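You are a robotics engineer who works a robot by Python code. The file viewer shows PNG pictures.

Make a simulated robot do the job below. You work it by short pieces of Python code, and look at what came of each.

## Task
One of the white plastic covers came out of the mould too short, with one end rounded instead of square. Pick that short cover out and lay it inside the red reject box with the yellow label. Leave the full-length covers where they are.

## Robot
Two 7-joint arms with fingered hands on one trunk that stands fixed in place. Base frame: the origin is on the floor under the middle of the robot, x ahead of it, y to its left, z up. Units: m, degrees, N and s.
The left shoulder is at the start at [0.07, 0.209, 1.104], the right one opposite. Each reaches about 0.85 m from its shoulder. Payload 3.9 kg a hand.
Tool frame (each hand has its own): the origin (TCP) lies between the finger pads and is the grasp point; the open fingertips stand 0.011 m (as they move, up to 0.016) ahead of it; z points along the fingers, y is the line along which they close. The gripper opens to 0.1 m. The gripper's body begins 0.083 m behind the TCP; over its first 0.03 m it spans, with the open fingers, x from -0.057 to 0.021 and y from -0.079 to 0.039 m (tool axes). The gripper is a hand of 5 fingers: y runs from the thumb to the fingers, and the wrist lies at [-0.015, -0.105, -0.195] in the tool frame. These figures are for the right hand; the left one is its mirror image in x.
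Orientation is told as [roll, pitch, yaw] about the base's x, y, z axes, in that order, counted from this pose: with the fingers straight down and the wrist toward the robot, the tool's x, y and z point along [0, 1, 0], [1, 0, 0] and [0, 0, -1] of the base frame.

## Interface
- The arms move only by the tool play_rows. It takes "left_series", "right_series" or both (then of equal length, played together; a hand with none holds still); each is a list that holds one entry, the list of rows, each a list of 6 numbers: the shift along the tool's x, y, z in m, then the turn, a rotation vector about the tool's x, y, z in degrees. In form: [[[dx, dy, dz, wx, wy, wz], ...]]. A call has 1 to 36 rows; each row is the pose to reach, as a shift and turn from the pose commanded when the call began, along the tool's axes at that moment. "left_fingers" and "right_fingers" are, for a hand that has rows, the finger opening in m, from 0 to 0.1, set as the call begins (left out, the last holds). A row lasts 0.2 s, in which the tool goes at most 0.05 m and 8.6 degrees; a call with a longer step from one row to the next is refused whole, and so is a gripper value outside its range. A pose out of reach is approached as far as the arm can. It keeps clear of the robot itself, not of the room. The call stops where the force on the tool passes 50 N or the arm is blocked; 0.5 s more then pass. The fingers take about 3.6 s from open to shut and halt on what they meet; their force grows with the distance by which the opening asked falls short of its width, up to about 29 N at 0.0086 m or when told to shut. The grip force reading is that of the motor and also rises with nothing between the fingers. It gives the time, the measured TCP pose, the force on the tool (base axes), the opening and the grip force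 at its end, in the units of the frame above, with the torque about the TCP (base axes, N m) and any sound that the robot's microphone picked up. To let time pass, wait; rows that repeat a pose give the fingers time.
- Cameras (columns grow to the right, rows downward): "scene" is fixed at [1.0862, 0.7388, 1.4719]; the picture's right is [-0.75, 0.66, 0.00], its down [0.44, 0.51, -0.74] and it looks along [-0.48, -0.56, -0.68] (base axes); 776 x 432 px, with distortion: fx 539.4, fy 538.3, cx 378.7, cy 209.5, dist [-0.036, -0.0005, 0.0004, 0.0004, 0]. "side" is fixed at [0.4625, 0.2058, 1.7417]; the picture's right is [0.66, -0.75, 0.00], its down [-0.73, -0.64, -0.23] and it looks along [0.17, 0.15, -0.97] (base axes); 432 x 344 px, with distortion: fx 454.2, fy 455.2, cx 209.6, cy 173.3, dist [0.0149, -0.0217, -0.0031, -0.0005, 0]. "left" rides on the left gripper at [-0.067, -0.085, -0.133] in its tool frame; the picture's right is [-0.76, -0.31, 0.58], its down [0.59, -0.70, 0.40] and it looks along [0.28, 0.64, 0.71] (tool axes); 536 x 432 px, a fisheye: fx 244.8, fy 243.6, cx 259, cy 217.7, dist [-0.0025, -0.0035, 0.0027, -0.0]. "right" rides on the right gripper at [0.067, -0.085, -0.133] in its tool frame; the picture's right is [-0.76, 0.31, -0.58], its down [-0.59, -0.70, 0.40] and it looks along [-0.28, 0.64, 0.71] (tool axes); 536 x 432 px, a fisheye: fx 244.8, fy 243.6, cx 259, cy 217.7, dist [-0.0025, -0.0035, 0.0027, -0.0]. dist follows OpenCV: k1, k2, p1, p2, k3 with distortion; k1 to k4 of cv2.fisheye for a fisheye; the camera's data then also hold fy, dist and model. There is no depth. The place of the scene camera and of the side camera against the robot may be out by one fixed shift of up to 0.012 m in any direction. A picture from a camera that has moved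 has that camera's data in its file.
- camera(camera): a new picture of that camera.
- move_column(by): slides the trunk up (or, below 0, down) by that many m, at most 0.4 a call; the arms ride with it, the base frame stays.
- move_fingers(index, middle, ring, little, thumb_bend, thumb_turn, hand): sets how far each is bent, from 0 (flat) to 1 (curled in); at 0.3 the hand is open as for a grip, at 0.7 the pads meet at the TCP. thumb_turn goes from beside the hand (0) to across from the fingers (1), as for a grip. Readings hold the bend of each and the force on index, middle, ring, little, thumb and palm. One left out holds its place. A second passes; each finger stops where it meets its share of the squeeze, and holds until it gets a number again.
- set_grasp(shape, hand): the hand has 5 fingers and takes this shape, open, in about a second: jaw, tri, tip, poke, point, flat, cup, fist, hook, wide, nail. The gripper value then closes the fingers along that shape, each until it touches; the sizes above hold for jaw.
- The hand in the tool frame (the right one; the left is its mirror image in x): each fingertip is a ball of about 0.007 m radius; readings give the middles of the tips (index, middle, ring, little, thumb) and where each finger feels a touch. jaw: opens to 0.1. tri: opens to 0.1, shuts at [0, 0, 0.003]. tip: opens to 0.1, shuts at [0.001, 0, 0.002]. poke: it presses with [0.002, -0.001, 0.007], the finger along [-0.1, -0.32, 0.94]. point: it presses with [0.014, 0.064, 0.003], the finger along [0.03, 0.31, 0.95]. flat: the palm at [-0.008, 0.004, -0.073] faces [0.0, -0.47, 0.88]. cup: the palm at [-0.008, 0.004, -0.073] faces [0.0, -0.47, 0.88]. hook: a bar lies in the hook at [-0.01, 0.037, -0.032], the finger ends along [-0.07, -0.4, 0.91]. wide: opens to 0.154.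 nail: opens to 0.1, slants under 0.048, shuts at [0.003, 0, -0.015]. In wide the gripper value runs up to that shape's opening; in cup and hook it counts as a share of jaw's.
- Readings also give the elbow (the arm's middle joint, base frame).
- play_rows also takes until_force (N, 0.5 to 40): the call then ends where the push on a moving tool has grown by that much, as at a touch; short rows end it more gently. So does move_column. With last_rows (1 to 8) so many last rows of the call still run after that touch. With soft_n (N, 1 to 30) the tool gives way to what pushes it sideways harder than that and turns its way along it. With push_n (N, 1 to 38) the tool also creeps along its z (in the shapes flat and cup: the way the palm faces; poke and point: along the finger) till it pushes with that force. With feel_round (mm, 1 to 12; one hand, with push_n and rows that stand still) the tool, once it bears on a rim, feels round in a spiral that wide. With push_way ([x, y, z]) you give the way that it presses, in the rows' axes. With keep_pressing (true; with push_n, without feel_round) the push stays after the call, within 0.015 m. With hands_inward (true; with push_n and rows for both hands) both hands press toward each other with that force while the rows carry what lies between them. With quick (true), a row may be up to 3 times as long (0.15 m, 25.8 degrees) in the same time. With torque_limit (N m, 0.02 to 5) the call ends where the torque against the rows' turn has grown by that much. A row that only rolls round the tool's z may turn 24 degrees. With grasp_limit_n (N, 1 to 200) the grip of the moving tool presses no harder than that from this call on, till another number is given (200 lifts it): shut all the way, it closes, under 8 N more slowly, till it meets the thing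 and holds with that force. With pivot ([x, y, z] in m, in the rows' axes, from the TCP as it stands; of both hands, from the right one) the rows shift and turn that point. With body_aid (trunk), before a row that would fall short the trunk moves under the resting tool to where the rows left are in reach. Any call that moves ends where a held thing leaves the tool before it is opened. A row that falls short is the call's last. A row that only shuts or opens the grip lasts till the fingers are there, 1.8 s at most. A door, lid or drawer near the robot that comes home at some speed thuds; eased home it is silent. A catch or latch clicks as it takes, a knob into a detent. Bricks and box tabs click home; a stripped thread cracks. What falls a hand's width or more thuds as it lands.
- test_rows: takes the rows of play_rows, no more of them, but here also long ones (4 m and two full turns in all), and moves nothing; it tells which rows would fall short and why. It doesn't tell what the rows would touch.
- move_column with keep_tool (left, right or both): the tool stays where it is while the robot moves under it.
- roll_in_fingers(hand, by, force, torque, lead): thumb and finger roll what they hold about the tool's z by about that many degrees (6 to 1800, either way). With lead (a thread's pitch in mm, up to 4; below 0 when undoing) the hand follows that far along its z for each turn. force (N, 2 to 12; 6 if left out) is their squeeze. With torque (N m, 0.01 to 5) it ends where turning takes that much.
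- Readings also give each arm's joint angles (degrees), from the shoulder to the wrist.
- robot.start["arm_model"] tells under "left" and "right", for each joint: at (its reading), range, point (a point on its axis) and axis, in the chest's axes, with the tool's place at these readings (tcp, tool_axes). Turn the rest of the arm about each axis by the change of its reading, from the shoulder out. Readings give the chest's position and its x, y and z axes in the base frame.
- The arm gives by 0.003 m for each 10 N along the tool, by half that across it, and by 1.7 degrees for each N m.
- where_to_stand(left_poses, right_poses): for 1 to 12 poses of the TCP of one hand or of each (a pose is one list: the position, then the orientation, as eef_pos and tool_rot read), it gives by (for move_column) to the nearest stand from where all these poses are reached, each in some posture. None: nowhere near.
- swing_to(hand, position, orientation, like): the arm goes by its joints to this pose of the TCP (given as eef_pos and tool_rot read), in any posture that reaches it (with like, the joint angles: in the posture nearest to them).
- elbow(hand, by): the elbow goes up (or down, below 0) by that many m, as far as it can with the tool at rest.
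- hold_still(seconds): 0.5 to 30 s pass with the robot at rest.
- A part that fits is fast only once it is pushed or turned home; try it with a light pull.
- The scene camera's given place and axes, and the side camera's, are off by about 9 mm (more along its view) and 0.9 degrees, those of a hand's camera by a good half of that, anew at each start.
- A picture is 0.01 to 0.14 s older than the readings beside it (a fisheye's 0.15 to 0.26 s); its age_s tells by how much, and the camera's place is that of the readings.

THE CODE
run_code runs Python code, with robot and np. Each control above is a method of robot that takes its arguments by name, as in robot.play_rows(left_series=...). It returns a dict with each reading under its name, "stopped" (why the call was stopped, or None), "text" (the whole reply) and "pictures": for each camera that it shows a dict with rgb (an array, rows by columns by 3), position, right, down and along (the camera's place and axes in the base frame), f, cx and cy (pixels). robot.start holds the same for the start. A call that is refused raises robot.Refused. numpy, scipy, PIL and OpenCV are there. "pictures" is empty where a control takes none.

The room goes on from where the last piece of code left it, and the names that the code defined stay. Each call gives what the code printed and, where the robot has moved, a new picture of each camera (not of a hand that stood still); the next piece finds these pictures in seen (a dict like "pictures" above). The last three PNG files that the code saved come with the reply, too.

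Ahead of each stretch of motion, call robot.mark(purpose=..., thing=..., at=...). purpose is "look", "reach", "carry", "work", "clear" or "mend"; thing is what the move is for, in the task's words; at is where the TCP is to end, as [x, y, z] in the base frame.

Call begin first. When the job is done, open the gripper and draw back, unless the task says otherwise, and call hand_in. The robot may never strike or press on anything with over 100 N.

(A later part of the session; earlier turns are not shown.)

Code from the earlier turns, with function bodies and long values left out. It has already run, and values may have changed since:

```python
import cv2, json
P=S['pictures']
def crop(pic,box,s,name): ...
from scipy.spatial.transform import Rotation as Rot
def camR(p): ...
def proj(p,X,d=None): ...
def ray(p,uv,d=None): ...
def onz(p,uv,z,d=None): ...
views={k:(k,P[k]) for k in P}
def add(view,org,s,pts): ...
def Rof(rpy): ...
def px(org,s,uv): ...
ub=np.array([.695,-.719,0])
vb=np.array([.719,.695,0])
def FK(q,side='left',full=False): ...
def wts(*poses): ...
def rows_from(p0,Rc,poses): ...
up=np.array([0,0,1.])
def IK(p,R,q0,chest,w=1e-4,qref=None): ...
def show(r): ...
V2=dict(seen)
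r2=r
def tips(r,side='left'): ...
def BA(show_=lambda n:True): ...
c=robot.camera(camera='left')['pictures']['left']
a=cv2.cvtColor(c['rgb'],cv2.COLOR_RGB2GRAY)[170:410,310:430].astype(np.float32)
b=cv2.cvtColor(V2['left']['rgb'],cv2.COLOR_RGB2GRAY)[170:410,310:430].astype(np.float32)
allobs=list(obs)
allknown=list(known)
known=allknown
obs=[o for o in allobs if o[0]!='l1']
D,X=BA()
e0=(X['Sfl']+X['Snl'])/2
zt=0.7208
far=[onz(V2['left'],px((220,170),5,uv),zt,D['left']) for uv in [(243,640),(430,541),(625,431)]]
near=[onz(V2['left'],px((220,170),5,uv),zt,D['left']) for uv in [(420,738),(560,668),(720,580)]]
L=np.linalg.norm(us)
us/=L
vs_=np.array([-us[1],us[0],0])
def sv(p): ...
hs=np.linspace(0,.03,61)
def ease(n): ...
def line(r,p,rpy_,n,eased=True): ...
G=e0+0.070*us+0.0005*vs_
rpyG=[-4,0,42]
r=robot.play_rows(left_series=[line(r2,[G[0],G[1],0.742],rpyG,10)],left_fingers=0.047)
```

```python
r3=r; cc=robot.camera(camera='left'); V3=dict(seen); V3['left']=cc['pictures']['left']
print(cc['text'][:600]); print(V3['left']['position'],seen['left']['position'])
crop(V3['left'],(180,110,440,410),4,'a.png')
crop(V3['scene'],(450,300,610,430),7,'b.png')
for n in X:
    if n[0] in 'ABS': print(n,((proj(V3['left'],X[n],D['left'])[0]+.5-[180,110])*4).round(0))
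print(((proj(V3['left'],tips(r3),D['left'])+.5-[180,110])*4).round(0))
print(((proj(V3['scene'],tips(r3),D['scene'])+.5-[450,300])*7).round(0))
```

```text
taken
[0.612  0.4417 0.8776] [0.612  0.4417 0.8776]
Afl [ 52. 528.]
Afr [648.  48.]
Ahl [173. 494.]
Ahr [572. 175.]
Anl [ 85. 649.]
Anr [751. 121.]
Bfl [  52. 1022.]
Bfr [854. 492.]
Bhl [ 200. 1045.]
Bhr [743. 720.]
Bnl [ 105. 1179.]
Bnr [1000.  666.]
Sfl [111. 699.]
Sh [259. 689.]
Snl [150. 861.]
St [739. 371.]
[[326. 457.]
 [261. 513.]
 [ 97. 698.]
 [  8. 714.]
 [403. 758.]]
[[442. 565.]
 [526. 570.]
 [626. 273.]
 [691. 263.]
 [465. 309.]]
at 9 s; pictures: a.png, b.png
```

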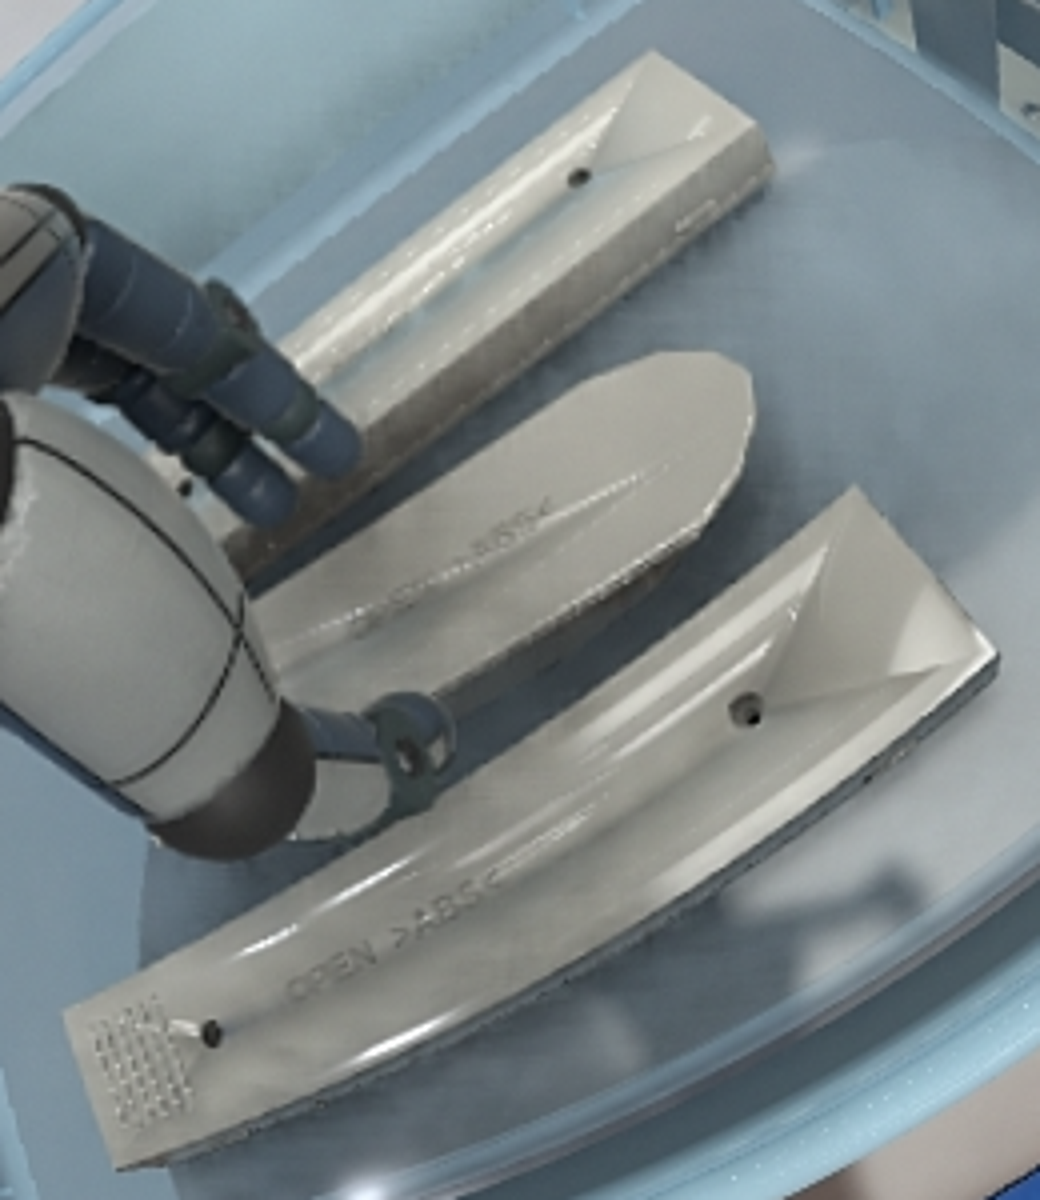

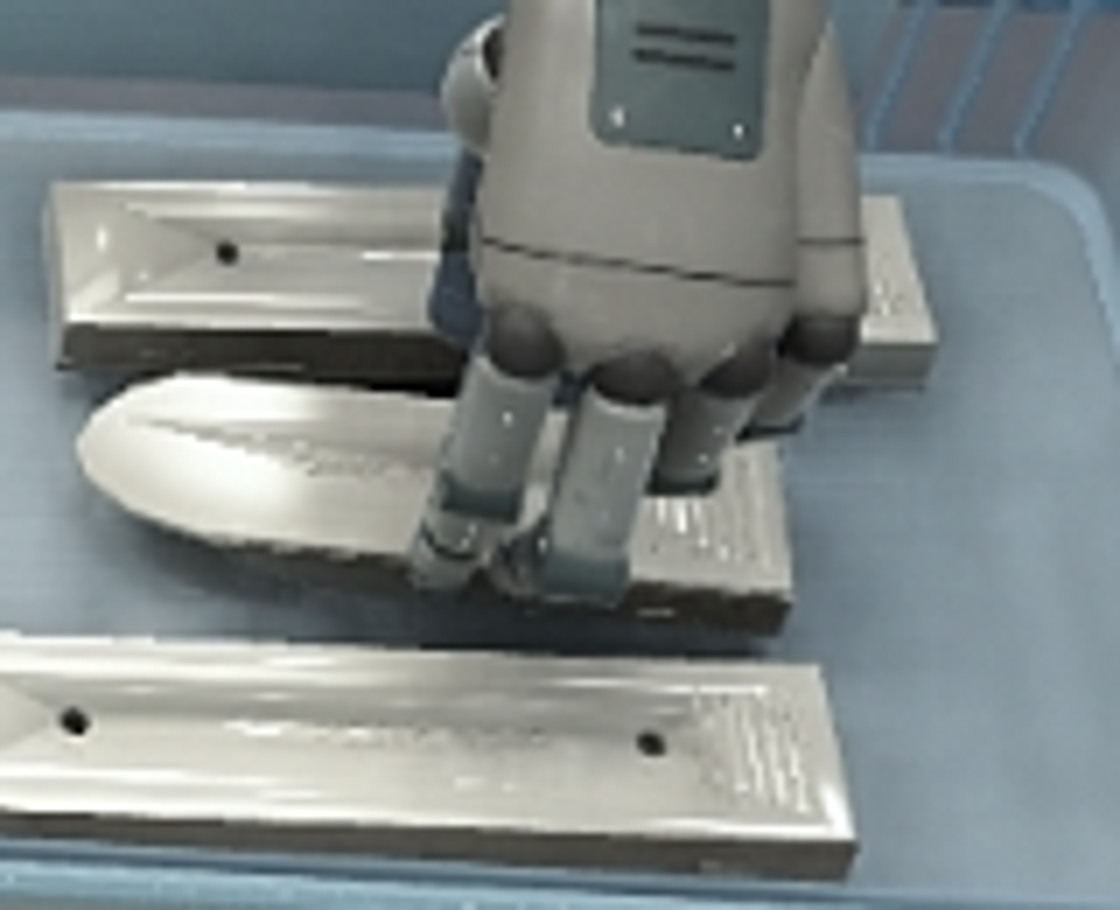

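```python
views['l3']=('left',V3['left'])
add('l3',(180,110),4,dict(Afr=(653,49),Ahl=(183,487),Ahr=(578,176),Anr=(757,122),Bfl=(63,1013),Bfr=(855,486),Bhl=(210,1033),Bhr=(747,711),Bnl=(114,1166),Bnr=(998,655),St=(745,367)))
t3=tips(r3)
for i,uv in [(0,(330,448)),(1,(266,496)),(4,(413,734))]: known.append(('l3',t3[i],px((180,110),4,uv),1.5))
for i,uv in [(0,(440,560)),(4,(460,310))]: known.append(('scene',t3[i],px((450,300),7,uv),1.0))
D,X=BA(lambda n:n in('Sh','St','Cnl','Cnr','Dfl','Dfr','Redn'))
for n in ['Sfl','Snl','Sh','St','Anl','Anr','Bfl','Bfr']: print(n,sv(X[n]))
zt=np.mean([X[n][2] for n in ['Sfl','Snl','St','Anl','Anr','Bfl','Bfr']])
for uv in [(255,598),(420,492),(585,382),(440,692),(570,615),(700,535),(450,778),(600,678),(365,430),(225,540)]:
    print(uv,sv(onz(V3['left'],px((180,110),4,uv),zt,D['left'])))
for i,uv in [(0,(330,448)),(1,(266,496)),(4,(413,734))]: print(i,sv(onz(V3['left'],px((180,110),4,uv),t3[i][2],D['left'])),sv(t3[i]))
```

```text
Cnl [0.7689 0.2634 0.7026] [0.0014 0.0013 0.0016]
Cnr [0.9068 0.1224 0.7033] [0.0019 0.0017 0.0019]
Dfl [0.7422 0.1789 0.7031] [0.0017 0.0017 0.0023]
Dfr [0.877  0.0338 0.7025] [0.0021 0.0022 0.0027]
Redn [0.6185 0.1946 0.7799] [0.0014 0.0014 0.0017]
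Sh [0.6157 0.5618 0.7215] [0.0007 0.0007 0.0012]
St [0.6939 0.4782 0.7207] [0.0008 0.0007 0.0012]
scene [0.0106 0.0007 0.0086] [-0.31 -0.68  0.55]
side [ 0.0076 -0.0011  0.022 ] [ 0.72  0.52 -1.26]
left [-0.003   0.0044 -0.0094] [-0.45 -0.   -0.36]
right [-0.0013  0.0041 -0.0054] [-0.31  0.22 -0.19]
rms 0.30602432431429033 [('l2', 'Bfl', array([ 0.8, -0.9])), ('l2', 'Bhl', array([ 0.6, -1.3])), ('l2', 'Bnr', array([-0.6, -1. ])), ('l3', 'Bnl', array([-0.3,  1.2]))]
known [ 0.1 -0.2 -0.1  0.   0.5  0.9 -0.1 -0.6 -0.5 -0.1  0.7  0.6  0.3 -2.
  0.9 -2.1 -0.5 -0.1 -0.6  1.1 -1.8  1.5  0.9  1.   1.3  0.1]
Sfl [0.0008 0.0194 0.7178]
Snl [ 3.000e-04 -2.230e-02  7.184e-01]
Sh [ 0.0407 -0.0014  0.7215]
St [ 0.1551 -0.0014  0.7207]
Anl [-0.0025  0.0351  0.719 ]
Anr [0.1952 0.0465 0.7213]
Bfl [-0.04   -0.0481  0.7182]
Bfr [ 0.1573 -0.0342  0.7209]
(255, 598) [0.044  0.0198 0.7195]
(420, 492) [0.0876 0.0188 0.7195]
(585, 382) [0.1284 0.0181 0.7195]
(440, 692) [ 0.0734 -0.022   0.7195]
(570, 615) [ 0.102  -0.0227  0.7195]
(700, 535) [ 0.1297 -0.0237  0.7195]
(450, 778) [ 0.0683 -0.0381  0.7195]
(600, 678) [ 0.1012 -0.0363  0.7195]
(365, 430) [0.0831 0.041  0.7195]
(225, 540) [0.0418 0.038  0.7195]
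0 [0.079  0.0285 0.7363] [0.0784 0.0291 0.7363]
1 [0.0617 0.0289 0.7351] [0.0604 0.028  0.7351]
4 [ 0.0715 -0.034   0.7374] [ 0.069  -0.0344  0.7374]
at 9 s; pictures: none, as the robot has not moved
```

```python
G=np.array(r3['left_eef_pos'])+0.002*vs_; G[2]=0.7168
rpyG=[-4,-0.7,42]
robot.mark(purpose='reach',thing='short cover',at=[float(x) for x in G])
p0=np.array(r3['left_eef_pos']);Rc=Rof(r3['left_tool_rot'])
poses=[]
for a,b in [(.5,.08),(1,.22),(1,.42),(1,.62),(1,.8),(1,.93),(1,1)]:
    p=p0+(G-p0)*np.array([a,a,b]); poses.append((p,Rc@Rot.from_rotvec(a*Rot.from_matrix(Rc.T@Rof(rpyG)).as_rotvec()).as_matrix()))
r=robot.play_rows(left_series=[rows_from(p0,Rc,poses)],left_fingers=0.044,until_force=4); show(r); r4=r
print([sv(t) for t in tips(r)])
```

```text
stopped None
time_s 11.8
left_eef_pos [0.6373, 0.5431, 0.7183]
left_tool_rot [-4.0, -0.8, 42.0]
left_ft_force [0.2, -0.6, 1.8]
left_ft_torque [0.05, -0.03, 0.0]
left_finger_gap 0.044
left_finger_force 0.0
left_bend [0.52, 0.53, 0.94, 0.96, 0.52, 1.0]
left_finger forces [0.0, 1.0, 0.1, 0.0, 0.2, 0.0]
left_fingertips [[-0.0078, 0.0288, 0.0041], [0.0091, 0.0293, 0.0043], [0.0231, -0.0172, -0.0403], [0.0329, -0.0163, -0.0492], [0.0003, -0.0295, 0.003]]
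left_joint angles [131.6, 23.9, -20.7, 69.8, -2.2, -23.1, 24.8]
chest position [-0.001, -0.0008, 0.9132]
right_eef_pos [0.5979, -0.0004, 0.8589]
[array([0.0777, 0.0303, 0.7152]), array([0.0608, 0.0311, 0.7138]), array([ 0.0429, -0.0156,  0.7566]), array([ 0.0325, -0.0147,  0.7649]), array([ 0.0684, -0.0278,  0.7149])]
at 12 s; pictures: scene, left, side
```

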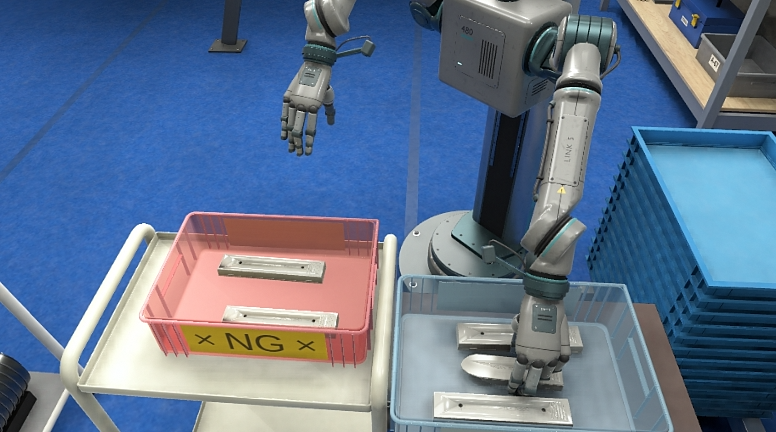

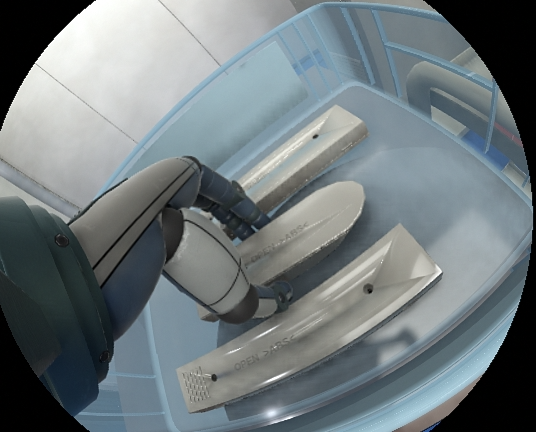

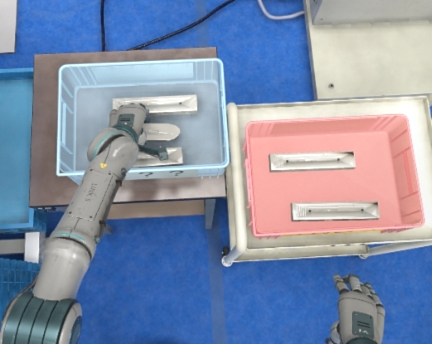

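```python
V4=dict(seen)
print(r4['text'])
crop(V4['left'],(170,90,450,420),4,'a.png')
crop(V4['scene'],(420,300,610,432),6,'b.png')
crop(V3['scene'],(420,300,610,432),6,'c.png')
```

```text
time_s: 11.8
left_eef_pos: [0.6373, 0.5431, 0.7183]
left_tool_rot: [-4.0, -0.8, 42.0]
left_ft_force: [0.2, -0.6, 1.8]
left_ft_torque: [0.05, -0.03, 0.0]
left_finger_gap: 0.044
left_finger_force: 0.0
left_shape: tri
left_bend: [0.52, 0.53, 0.94, 0.96, 0.52, 1.0]
left_finger forces: [0.0, 1.0, 0.1, 0.0, 0.2, 0.0]
left_fingertips: [[-0.0078, 0.0288, 0.0041], [0.0091, 0.0293, 0.0043], [0.0231, -0.0172, -0.0403], [0.0329, -0.0163, -0.0492], [0.0003, -0.0295, 0.003]]
left_touch: [-, [0.0101, 0.0408, -0.0043], -, -, -]
left_joint angles: [131.6, 23.9, -20.7, 69.8, -2.2, -23.1, 24.8]
left_elbow: [0.2829, 0.3368, 1.0631]
right_eef_pos: [0.5979, -0.0004, 0.8589]
right_tool_rot: [0.0, 0.1, 27.4]
right_ft_force: [-0.5, -0.4, 0.6]
right_ft_torque: [-0.03, -0.01, 0.01]
right_finger_gap: 0.0999
right_finger_force: 0.1
right_shape: jaw
right_bend: [0.3, 0.3, 0.3, 0.3, 0.3, 0.98]
right_finger forces: [0.0, 0.0, 0.1, 0.0, 0.0, 0.1]
right_fingertips: [[0.0058, 0.0556, 0.0003], [-0.0109, 0.056, 0.0039], [-0.0272, 0.0572, -0.0009], [-0.043, 0.0532, -0.0213], [-0.0007, -0.0579, 0.0026]]
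right_joint angles: [155.1, -2.8, 21.1, 89.6, 7.1, -34.1, 0.7]
right_elbow: [0.2156, -0.1828, 1.1627]
left joints allow a turn about the tool's z of: [70.0, -60.0]
trunk travel left (down, up): [-0.556, 0.284]
chest position: [-0.001, -0.0008, 0.9132]
chest axes: [[1.0, 0.0, 0.0003], [0.0, 1.0, 0.0002], [-0.0003, -0.0002, 1.0]]
at 12 s; pictures: a.png, b.png, c.png
```

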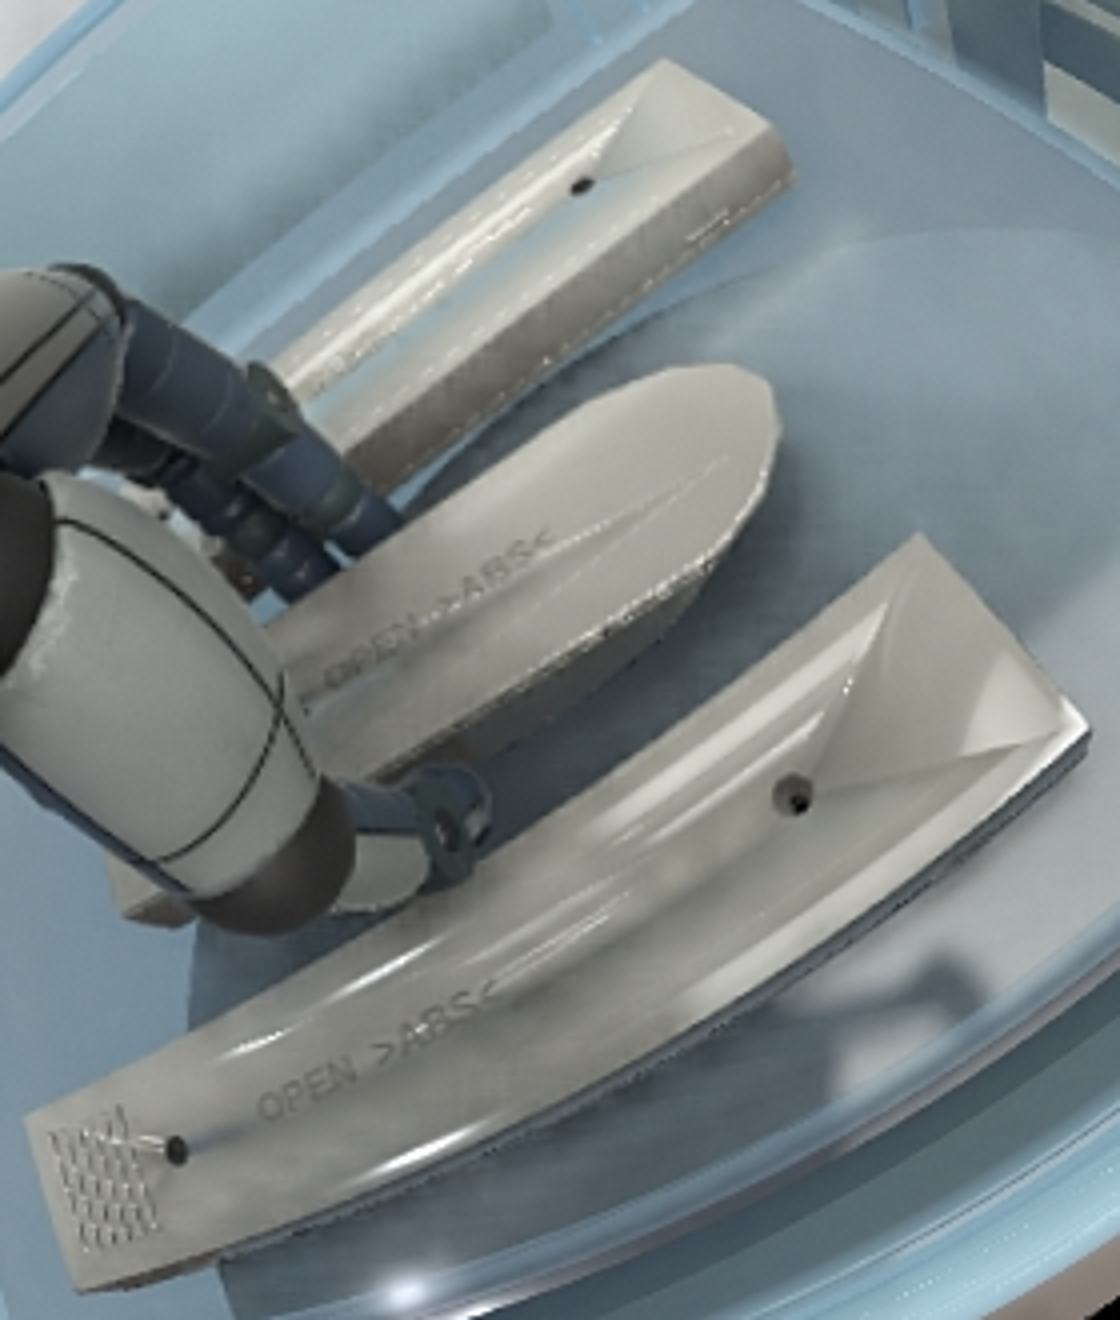

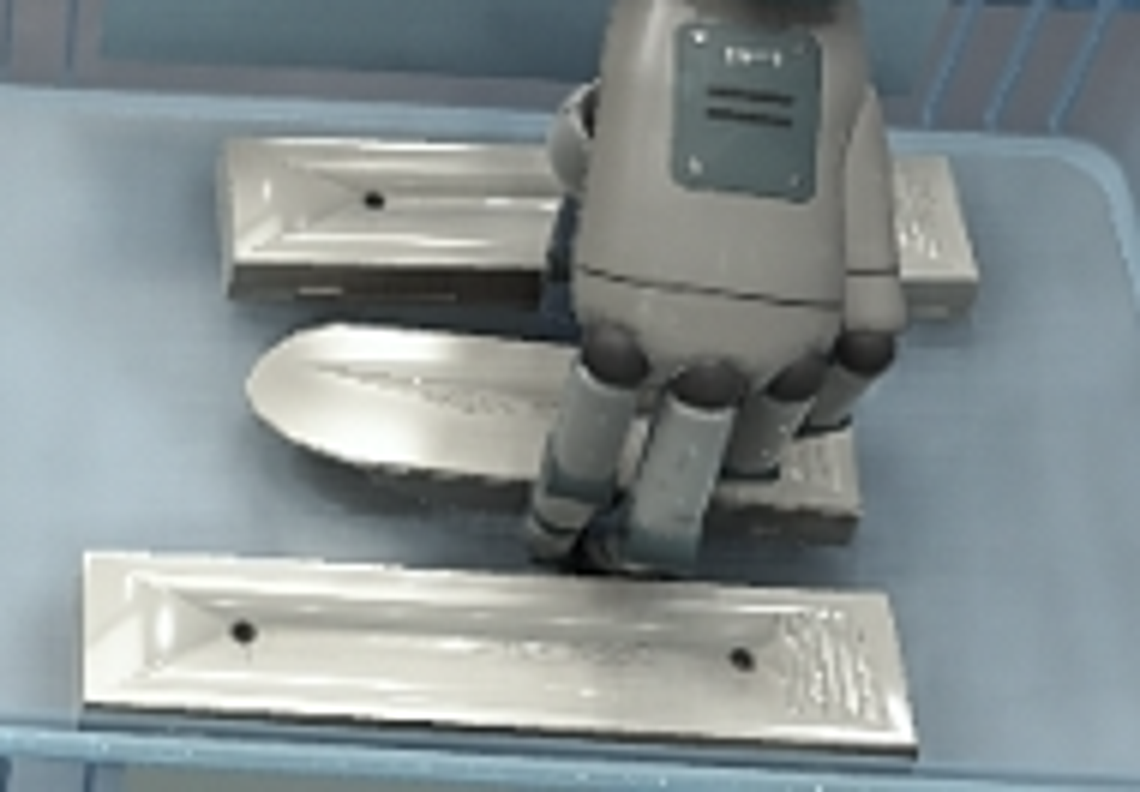

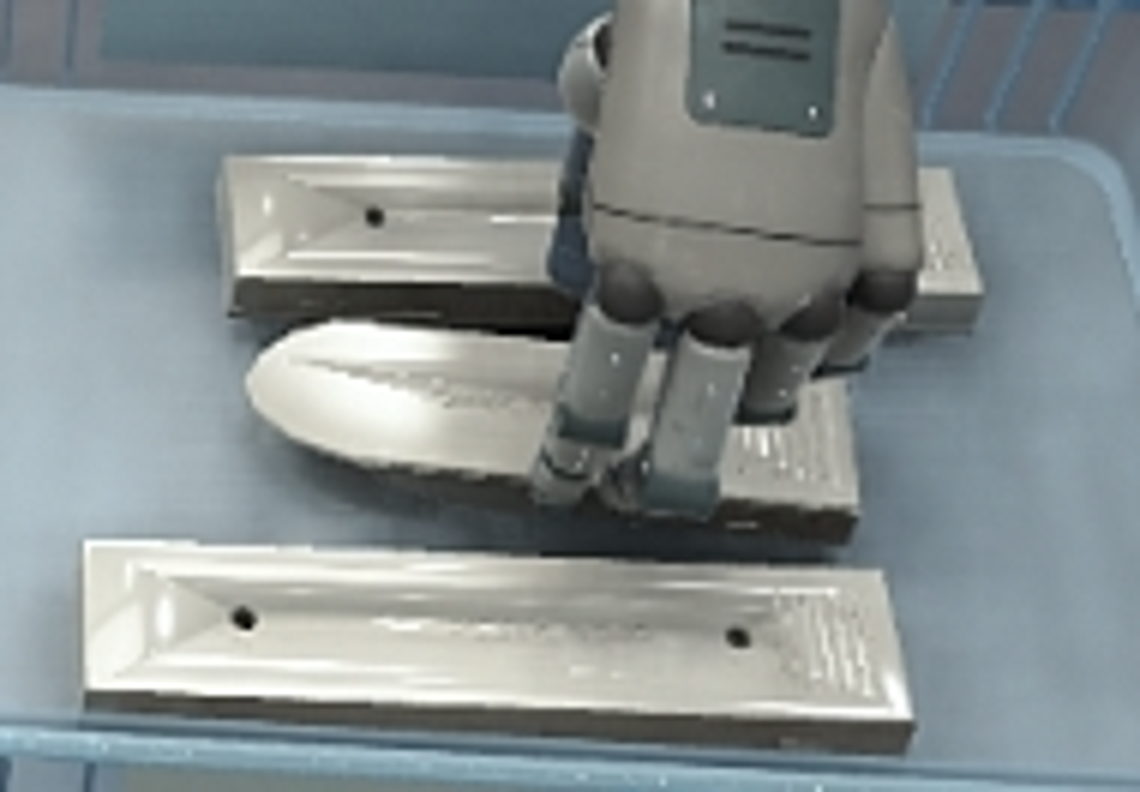

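```python
robot.mark(purpose='reach',thing='short cover',at=[float(x) for x in r4['left_eef_pos']])
r=robot.play_rows(left_series=[[[0,0,0,0,0,0]]],left_fingers=0.0,grasp_limit_n=10); r5=r
show(r); print(r.get('left_touch'))
```

```text
stopped None
time_s 13.9
left_eef_pos [0.637, 0.5428, 0.7176]
left_tool_rot [-4.1, -0.7, 42.0]
left_ft_force [0.4, 0.2, 0.2]
left_ft_torque [0.0, 0.02, 0.01]
left_finger_gap 0.0368
left_finger_force 10.1
left_bend [0.56, 0.56, 1.0, 1.0, 0.55, 1.0]
left_finger forces [4.8, 4.3, 0.0, 0.0, 9.1, 0.0]
left_fingertips [[-0.0093, 0.0246, 0.0048], [0.0074, 0.0249, 0.0032], [0.0235, -0.02, -0.0531], [0.0321, -0.0179, -0.0622], [0.0001, -0.0279, 0.0027]]
left_joint angles [131.5, 24.0, -20.7, 69.7, -2.2, -23.2, 24.8]
chest position [-0.0008, -0.0006, 0.9132]
right_eef_pos [0.5981, -0.0002, 0.8588]
[[-0.0074, 0.0198, 0.004], [0.0095, 0.0201, 0.0033], None, None, [-0.0001, -0.0214, 0.0033]]
at 14 s; pictures: scene, left, side
```

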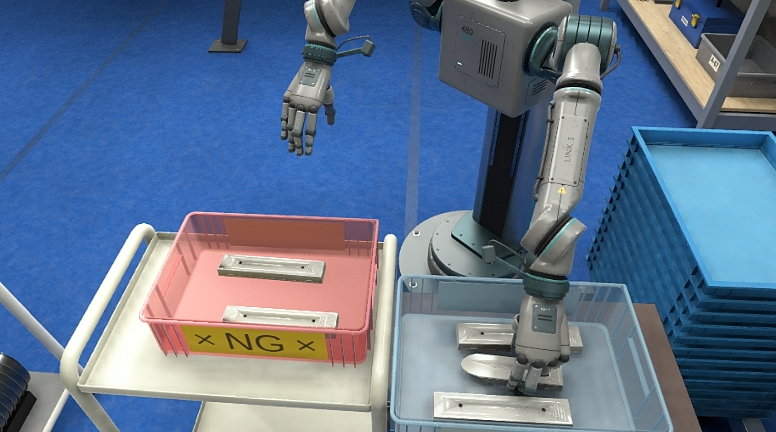

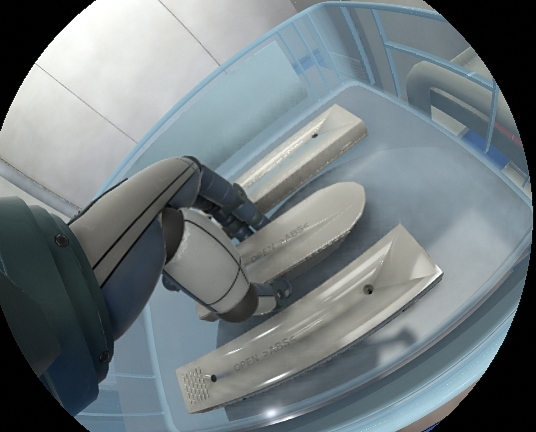

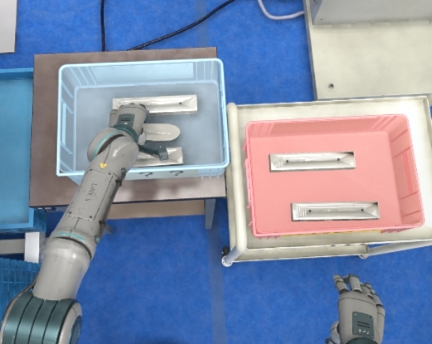

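```python
V5=dict(seen)
Q=X['Redn']+.108*ub+0.117*vb; Q[2]=0.700
rpyQ=[-4.1,-0.7,43.5]
p0=np.array(r5['left_eef_pos']);Rc=Rof(r5['left_tool_rot'])
d=Q-p0;d[2]=0;Ld=np.linalg.norm(d);d/=Ld
zt_=0.85
def bez(a,b,c,n=30): 
    t=np.linspace(0,1,n)[:,None]; return (1-t)**2*np.array(a)+2*t*(1-t)*np.array(b)+t*t*np.array(c)
path=np.vstack([[[0,p0[2]]],bez([0,.77],[0,zt_],[.075,zt_]),bez([Ld-.075,zt_-.015],[Ld,zt_-.02],[Ld,.785]),[[Ld,.735]]])
sl=np.r_[0,np.cumsum(np.linalg.norm(np.diff(path,axis=0),axis=1))]
n=28; tt=np.arange(n)+.5
vel=np.minimum(1,np.minimum(tt/7,(n-tt)/8)); ss=np.cumsum(vel)/vel.sum()*sl[-1]
w=Rot.from_matrix(Rc.T@Rof(rpyQ)).as_rotvec()
poses=[]
for s in ss:
    a=np.interp(s,sl,path[:,0]);z=np.interp(s,sl,path[:,1]);p=p0+d*a;p[2]=z
    poses.append((p,Rc@Rot.from_rotvec(w*a/Ld).as_matrix()))
    print(p.round(3),'u',round((p-X['Redn'])@ub,3),'v',round((p-X['Redn'])@vb,3))
print('blue right rim u',[(onz(P['side'],px((40,45),6,uv),.798,D['side'])-X['Redn'])@ub for uv in [(1092,200),(1125,650)]])
carry=rows_from(p0,Rc,poses)
print(robot.test_rows(left_series=[carry+rows_from(p0,Rc,[(Q-.005*up,Rof(rpyQ))])])['text'])
```

```text
[0.637 0.543 0.72 ] u -0.237 v 0.255
[0.637 0.543 0.725] u -0.237 v 0.255
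[0.637 0.543 0.735] u -0.237 v 0.255
[0.637 0.543 0.748] u -0.237 v 0.255
[0.637 0.543 0.766] u -0.237 v 0.255
[0.637 0.542 0.787] u -0.237 v 0.255
[0.64  0.536 0.811] u -0.231 v 0.253
[0.645 0.523 0.833] u -0.217 v 0.247
[0.654 0.501 0.846] u -0.196 v 0.239
[0.664 0.477 0.85 ] u -0.171 v 0.229
[0.674 0.452 0.848] u -0.146 v 0.219
[0.684 0.427 0.847] u -0.121 v 0.209
[0.694 0.402 0.845] u -0.096 v 0.199
[0.705 0.377 0.843] u -0.071 v 0.189
[0.715 0.352 0.841] u -0.047 v 0.179
[0.725 0.328 0.839] u -0.022 v 0.169
[0.735 0.303 0.838] u 0.003 v 0.159
[0.745 0.278 0.836] u 0.028 v 0.149
[0.755 0.253 0.833] u 0.053 v 0.139
[0.765 0.229 0.827] u 0.077 v 0.129
[0.773 0.209 0.814] u 0.097 v 0.121
[0.777 0.199 0.795] u 0.107 v 0.117
[0.778 0.198 0.777] u 0.108 v 0.117
[0.778 0.198 0.762] u 0.108 v 0.117
[0.778 0.198 0.75 ] u 0.108 v 0.117
[0.778 0.198 0.742] u 0.108 v 0.117
[0.778 0.198 0.737] u 0.108 v 0.117
[0.778 0.198 0.735] u 0.108 v 0.117
blue right rim u [np.float64(-0.0545243165065534), np.float64(-0.04968260654280925)]
every row is in reach
left fingertips at the last pose, as now bent (base frame): [[0.804, 0.209, 0.69], [0.792, 0.222, 0.69], [0.746, 0.204, 0.744], [0.741, 0.212, 0.753], [0.759, 0.179, 0.69]]
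at 14 s; pictures: scene, side
```

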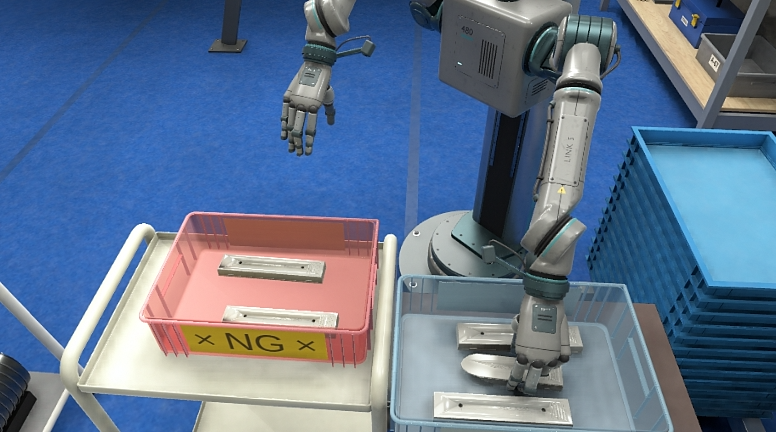

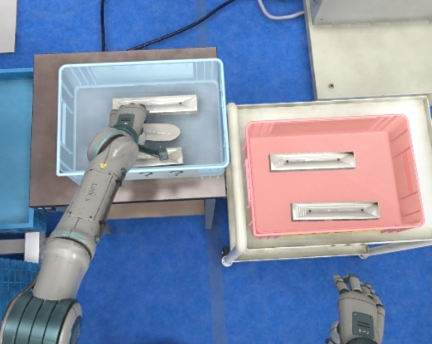

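```python
robot.mark(purpose='carry',thing='short cover',at=[float(x) for x in Q])
r=robot.play_rows(left_series=[carry]); r6=r
show(r); print(r.get('left_touch'))
```

```text
stopped None
time_s 20.2
left_eef_pos [0.7796, 0.1997, 0.7314]
left_tool_rot [-3.8, -0.8, 43.9]
left_ft_force [0.3, 0.6, 0.2]
left_ft_torque [0.0, 0.01, 0.0]
left_finger_gap 0.0361
left_finger_force 9.7
left_bend [0.55, 0.56, 1.0, 1.0, 0.55, 1.0]
left_finger forces [4.8, 4.5, 0.1, 0.1, 9.2, 0.0]
left_fingertips [[-0.0093, 0.0246, 0.0048], [0.009, 0.0258, 0.004], [0.0224, -0.0185, -0.0556], [0.0324, -0.0166, -0.063], [-0.0005, -0.0267, 0.0032]]
left_joint angles [107.8, -12.9, -20.9, 33.3, 9.8, -58.3, 74.6]
chest position [-0.0007, -0.0006, 0.9132]
right_eef_pos [0.5981, -0.0003, 0.8587]
[[-0.0083, 0.0199, 0.0035], [0.0089, 0.0203, 0.0039], None, None, [-0.0002, -0.0217, 0.0031]]
at 20 s; pictures: scene, left, side
```

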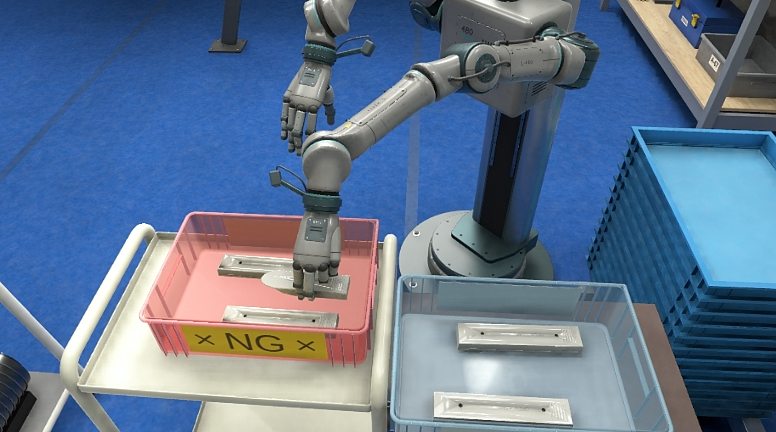

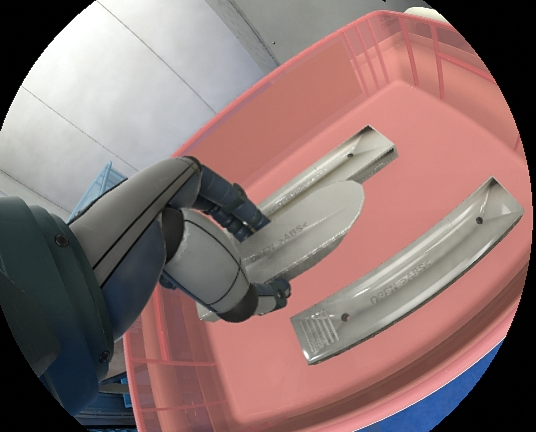

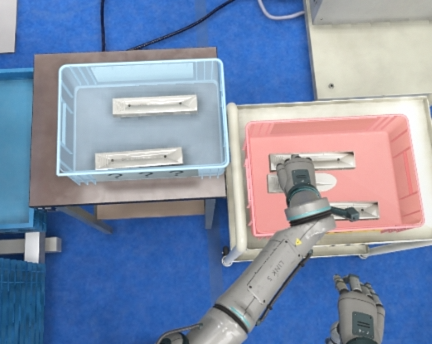

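```python
V6=dict(seen); V6['left']=robot.camera(camera='left')['pictures']['left']
crop(V6['left'],(220,100,536,380),4,'a.png')
for n in X:
    if n[0] in 'CD': print(n,((proj(V6['left'],X[n],D['left'])[0]+.5-[220,100])*4).round(0))
```

```text
Cfl [-11. 526.]
Cfr [598.  95.]
Chl [115. 499.]
Chr [519. 209.]
Cnl [ 18. 647.]
Cnr [697. 174.]
Dfl [271. 859.]
Dfr [1086.  305.]
Dhl [497. 848.]
Dhr [1031.  471.]
Dnl [ 346. 1038.]
Dnr [1205.  440.]
at 20 s; pictures: a.png
```

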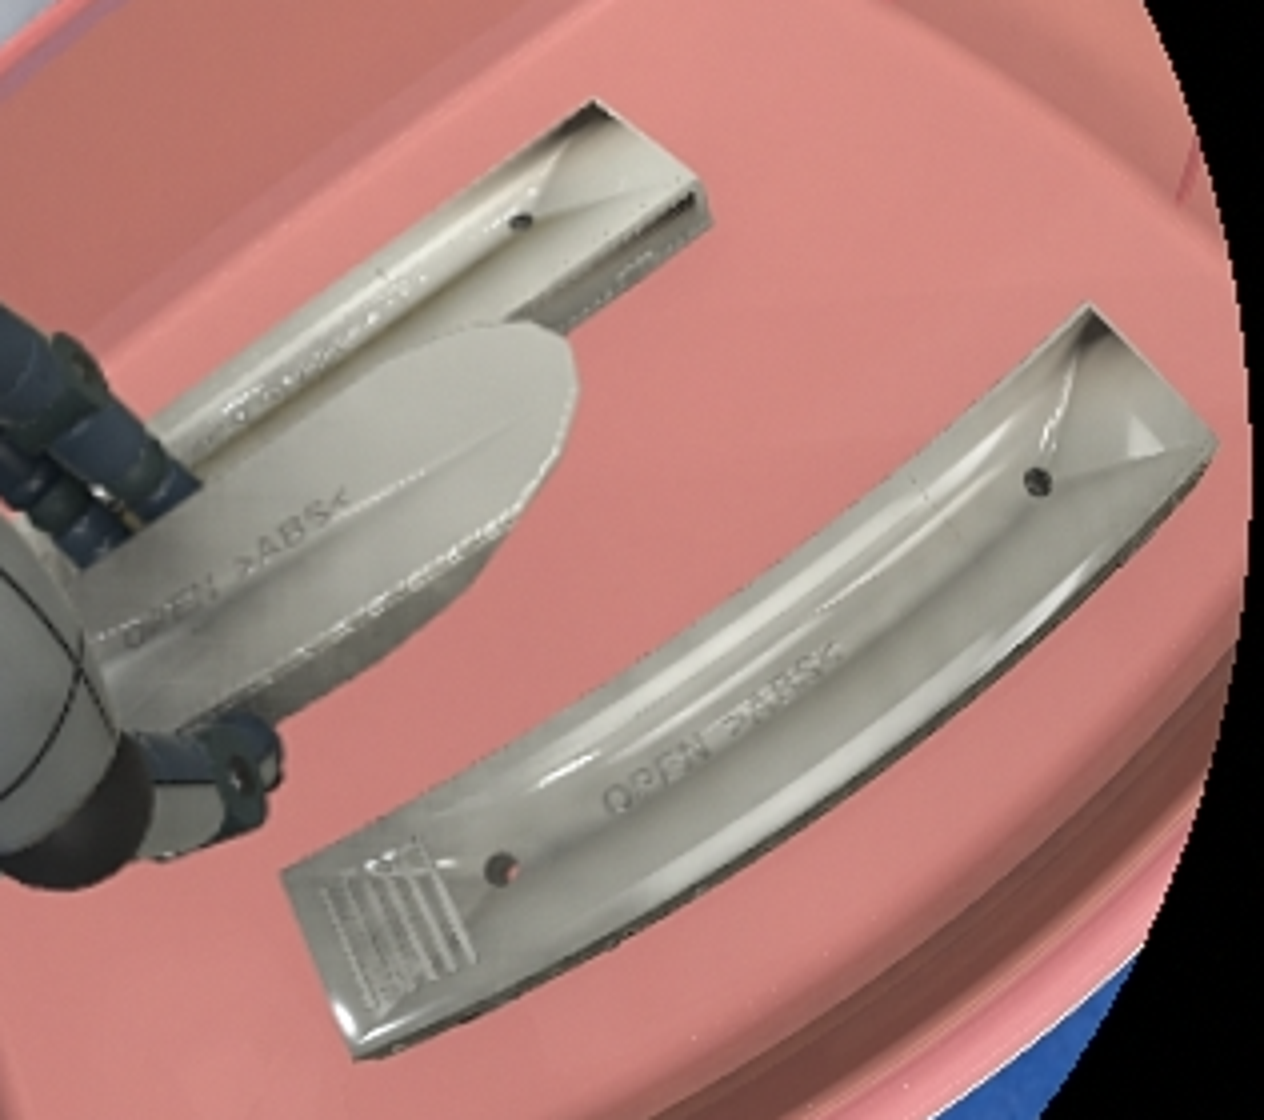

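```python
views['l6']=('left',V6['left'])
add('l6',(220,100),4,dict(Cfr=(595,97),Chr=(521,221),Cnr=(700,180),Dfl=(281,872),Dfr=(1089,303),Dhl=(501,869),Dhr=(1037,482),Dnl=(355,1052),Dnr=(1217,439)))
D,X=BA(lambda n:n in('Cnl','Cnr','Dfl','Dfr','Redn'))
p6=np.array(r6['left_eef_pos'])
def rel(p): return np.round([(p-p6)@ub,(p-p6)@vb,p[2]],4)
for n in ('Cnl','Cnr','Dfl','Dfr','Redn'): print(n,rel(X[n]))
for uv in [(281,872),(400,812),(560,690),(760,575)]: print(uv,rel(onz(V6['left'],px((220,100),4,uv),X['Dfl'][2],D['left'])))
print([rel(t) for t in tips(r6)])
for uv in [(202,484),(400,352),(568,342),(520,508),(215,706)]: print('held',uv,rel(onz(V6['left'],px((220,100),4,uv),p6[2]+.0022,D['left'])))
```

```text
Cnl [0.767  0.2624 0.703 ] [0.0009 0.0009 0.0013]
Cnr [0.9041 0.1207 0.7036] [0.001  0.0008 0.0012]
Dfl [0.7399 0.1767 0.7019] [0.0007 0.0009 0.0014]
Dfr [0.8744 0.0332 0.7048] [0.0011 0.0009 0.0015]
Redn [0.6164 0.1942 0.7805] [0.001  0.001  0.0015]
scene [0.009  0.0016 0.0089] [-0.16 -0.49  0.76]
side [ 0.0076 -0.0024  0.0206] [ 0.58  0.49 -0.97]
left [-0.0028  0.0049 -0.0098] [-0.34  0.01 -0.07]
right [-0.0027  0.0044 -0.0072] [-0.45  0.28 -0.06]
rms 0.33358578779841064 [('l2', 'Bfl', array([ 0.9, -0.9])), ('l2', 'Bhl', array([ 0.7, -1.2])), ('l2', 'Bnr', array([-0.4, -1. ])), ('l3', 'Bnl', array([-0.4,  1.2])), ('scene', 'Dnr', array([-0.8, -0.7]))]
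known [ 0.2 -0.   0.   0.1  0.2  1.2 -0.2 -0.7 -0.6 -0.3  0.2  0.7 -0.  -2.1
  0.6 -2.1 -0.7 -0.2 -0.7  1.  -1.8  1.1  1.   1.3  1.1  0.4]
Cnl [-0.0538  0.0346  0.703 ]
Cnr [0.1433 0.0346 0.7036]
Dfl [-0.0111 -0.0445  0.7019]
Dfr [ 0.1856 -0.0476  0.7048]
Redn [-0.1094 -0.1211  0.7805]
(281, 872) [-0.0109 -0.0446  0.7019]
(400, 812) [ 0.0152 -0.0454  0.7019]
(560, 690) [ 0.0518 -0.0412  0.7019]
(760, 575) [ 0.094  -0.0449  0.7019]
[array([0.0097, 0.0246, 0.7276]), array([-0.0087,  0.0259,  0.7272]), array([-0.0261, -0.0192,  0.7851]), array([-0.0365, -0.0174,  0.7919]), array([ 7.000e-04, -2.670e-02,  7.279e-01])]
held (202, 484) [0.0159 0.0205 0.7336]
held (400, 352) [0.0614 0.0193 0.7336]
held (568, 342) [ 8.650e-02 -6.000e-04  7.336e-01]
held (520, 508) [ 0.0625 -0.0218  0.7336]
held (215, 706) [ 0.0014 -0.0221  0.7336]
at 20 s; pictures: none, as the robot has not moved
```

```python
Q=p6-0.0045*vb-0.003*ub; Q[2]=0.6975
robot.mark(purpose='carry',thing='short cover',at=[float(Q[0]),float(Q[1]),0.700])
Rc=Rof(r6['left_tool_rot']); poses=[]
for a,z in [(.4,.728),(.8,.7235),(1,.719),(1,.7145),(1,.710),(1,.7065),(1,.704),(1,.7025),(1,.7012),(1,.700),(1,.6988),(1,.6975)]:
    p=p6+(Q-p6)*a; p[2]=z; poses.append((p,Rc))
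r=robot.play_rows(left_series=[rows_from(p6,Rc,poses)],until_force=2.5); r7=r
show(r); print(r.get('left_touch')); print(rel(np.array(r['left_eef_pos'])))
```

```text
stopped None
time_s 22.8
left_eef_pos [0.7742, 0.1969, 0.6999]
left_tool_rot [-3.7, -0.8, 43.9]
left_ft_force [-0.2, -0.4, -0.5]
left_ft_torque [-0.01, 0.03, -0.01]
left_finger_gap 0.0361
left_finger_force 9.6
left_bend [0.55, 0.56, 1.0, 1.0, 0.55, 1.0]
left_finger forces [4.8, 4.6, 0.1, 0.0, 9.3, 0.0]
left_fingertips [[-0.0093, 0.0246, 0.0048], [0.009, 0.0258, 0.004], [0.0224, -0.0185, -0.0556], [0.0324, -0.0166, -0.063], [-0.0005, -0.0267, 0.0032]]
left_joint angles [106.5, -14.2, -21.9, 37.0, 8.5, -53.1, 75.0]
chest position [-0.0007, -0.0005, 0.9132]
right_eef_pos [0.5982, -0.0002, 0.8587]
[[-0.0079, 0.02, 0.0035], [0.0095, 0.0202, 0.0042], None, None, [-0.0005, -0.0218, 0.0024]]
[-0.0017 -0.0058  0.6999]
at 23 s; pictures: scene, left, side
```

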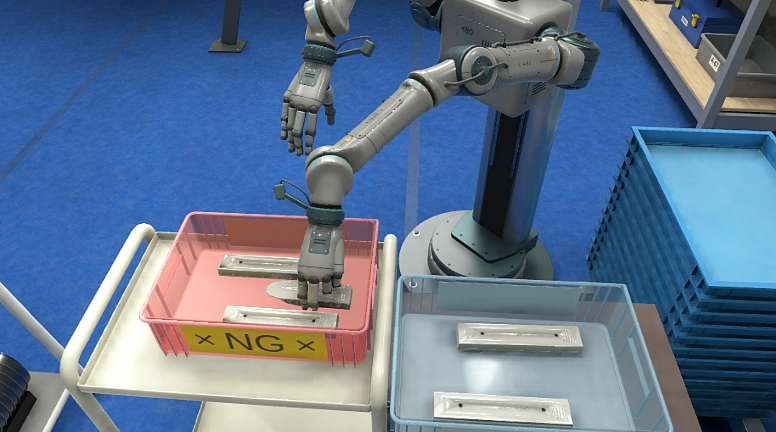

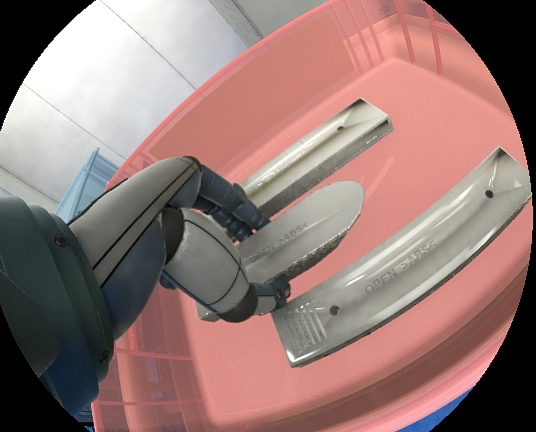

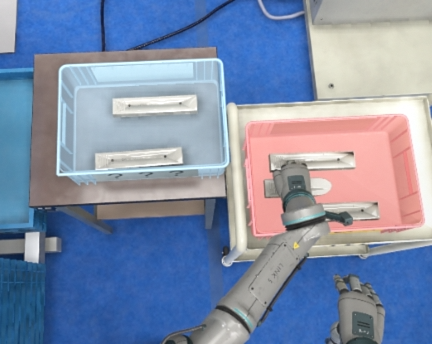

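```python
p7=np.array(r7['left_eef_pos'])
robot.mark(purpose='carry',thing='short cover',at=[float(p7[0]),float(p7[1]),0.697])
r=robot.play_rows(left_series=[line(r7,p7-0.007*up,r7['left_tool_rot'],6,eased=False)],until_force=2.5); r8=r
show(r); print(r.get('left_touch'))
```

```text
stopped stopped in row 4 (left hand): the force on the tool changed by as much as was asked; the commanded pose now lies on the row's line, as far along as the tool got
time_s 24.1
left_eef_pos [0.7743, 0.1975, 0.6986]
left_tool_rot [-3.7, -0.8, 43.9]
left_ft_force [0.2, 1.2, 0.1]
left_ft_torque [0.02, -0.02, -0.02]
left_finger_gap 0.0359
left_finger_force 9.8
left_bend [0.56, 0.56, 1.0, 1.0, 0.55, 1.0]
left_finger forces [4.9, 4.2, 0.1, 0.0, 9.2, 0.1]
left_fingertips [[-0.0085, 0.0255, 0.0043], [0.009, 0.0258, 0.004], [0.0224, -0.0185, -0.0556], [0.0324, -0.0166, -0.063], [-0.0005, -0.0267, 0.0032]]
left_joint angles [106.3, -14.3, -22.0, 37.0, 8.4, -52.9, 75.1]
chest position [-0.0009, -0.0006, 0.9132]
right_eef_pos [0.5979, -0.0003, 0.8588]
[[-0.0079, 0.0201, 0.0041], [0.0087, 0.0204, 0.0043], None, None, [0.0002, -0.0221, 0.0027]]
at 24 s; pictures: scene, side
```

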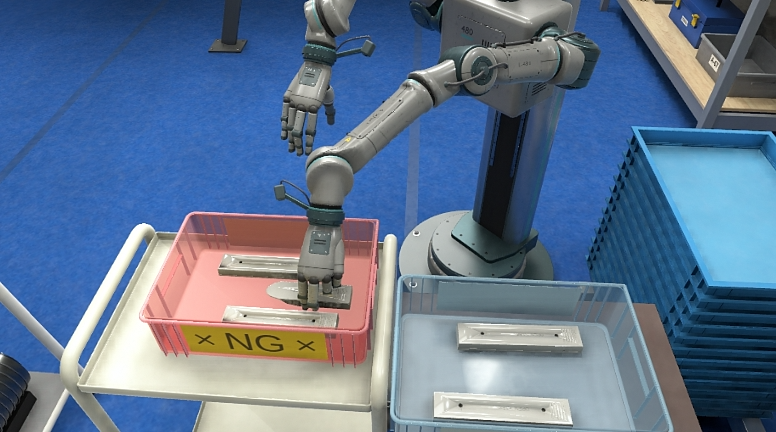

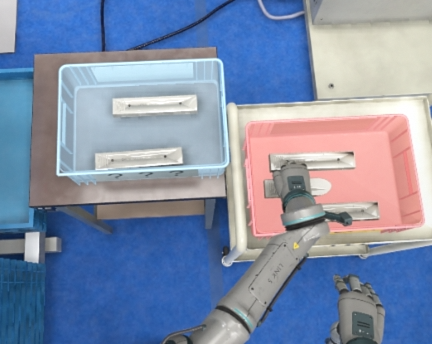

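```python
p8=np.array(r8['left_eef_pos'])
E=np.array([0.66,0.26,0.90])
robot.mark(purpose='clear',thing='short cover',at=[float(x) for x in E])
r=robot.play_rows(left_series=[[[0,0,0,0,0,0]]],left_fingers=0.045); r9=r
show(r); print(r.get('left_touch'))
if max(r['left_finger forces'])<1.5 and r['left_finger_gap']>0.043:
    r=robot.play_rows(left_series=[line(r9,np.array(r9['left_eef_pos'])+0.035*up,r9['left_tool_rot'],4)]); r10=r
    show(r)
```

```text
stopped None
time_s 25.4
left_eef_pos [0.7743, 0.1975, 0.6983]
left_tool_rot [-3.7, -0.8, 43.9]
left_ft_force [-0.2, -0.7, -0.4]
left_ft_torque [0.02, -0.04, 0.04]
left_finger_gap 0.0457
left_finger_force 0.1
left_bend [0.51, 0.52, 1.0, 1.0, 0.52, 1.0]
left_finger forces [0.0, 0.1, 0.0, 0.1, 0.1, 0.0]
left_fingertips [[-0.0082, 0.0307, 0.0035], [0.0088, 0.0291, 0.0038], [0.0226, -0.0185, -0.0529], [0.0329, -0.0166, -0.062], [0.0, -0.0325, 0.0029]]
left_joint angles [106.3, -14.2, -22.0, 36.9, 8.4, -52.9, 75.1]
chest position [-0.0008, -0.0006, 0.9132]
right_eef_pos [0.598, -0.0003, 0.8588]
None
stopped None
time_s 26.8
left_eef_pos [0.7732, 0.1993, 0.7334]
left_tool_rot [-3.7, -0.8, 43.9]
left_ft_force [-0.6, 0.1, 0.0]
left_ft_torque [0.01, 0.0, 0.0]
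left_finger_gap 0.0446
left_finger_force 0.1
left_bend [0.52, 0.52, 0.94, 0.97, 0.52, 1.0]
left_finger forces [0.0, 0.1, 0.1, 0.0, 0.0, 0.0]
left_fingertips [[-0.0078, 0.0291, 0.0035], [0.0088, 0.0291, 0.0038], [0.0229, -0.0167, -0.0414], [0.0335, -0.0166, -0.0507], [0.0002, -0.0305, 0.0029]]
left_joint angles [110.4, -14.1, -20.8, 38.1, 9.5, -55.8, 74.0]
chest position [-0.0007, -0.0006, 0.9132]
right_eef_pos [0.5981, -0.0002, 0.8587]
at 27 s; pictures: scene, left, side
```

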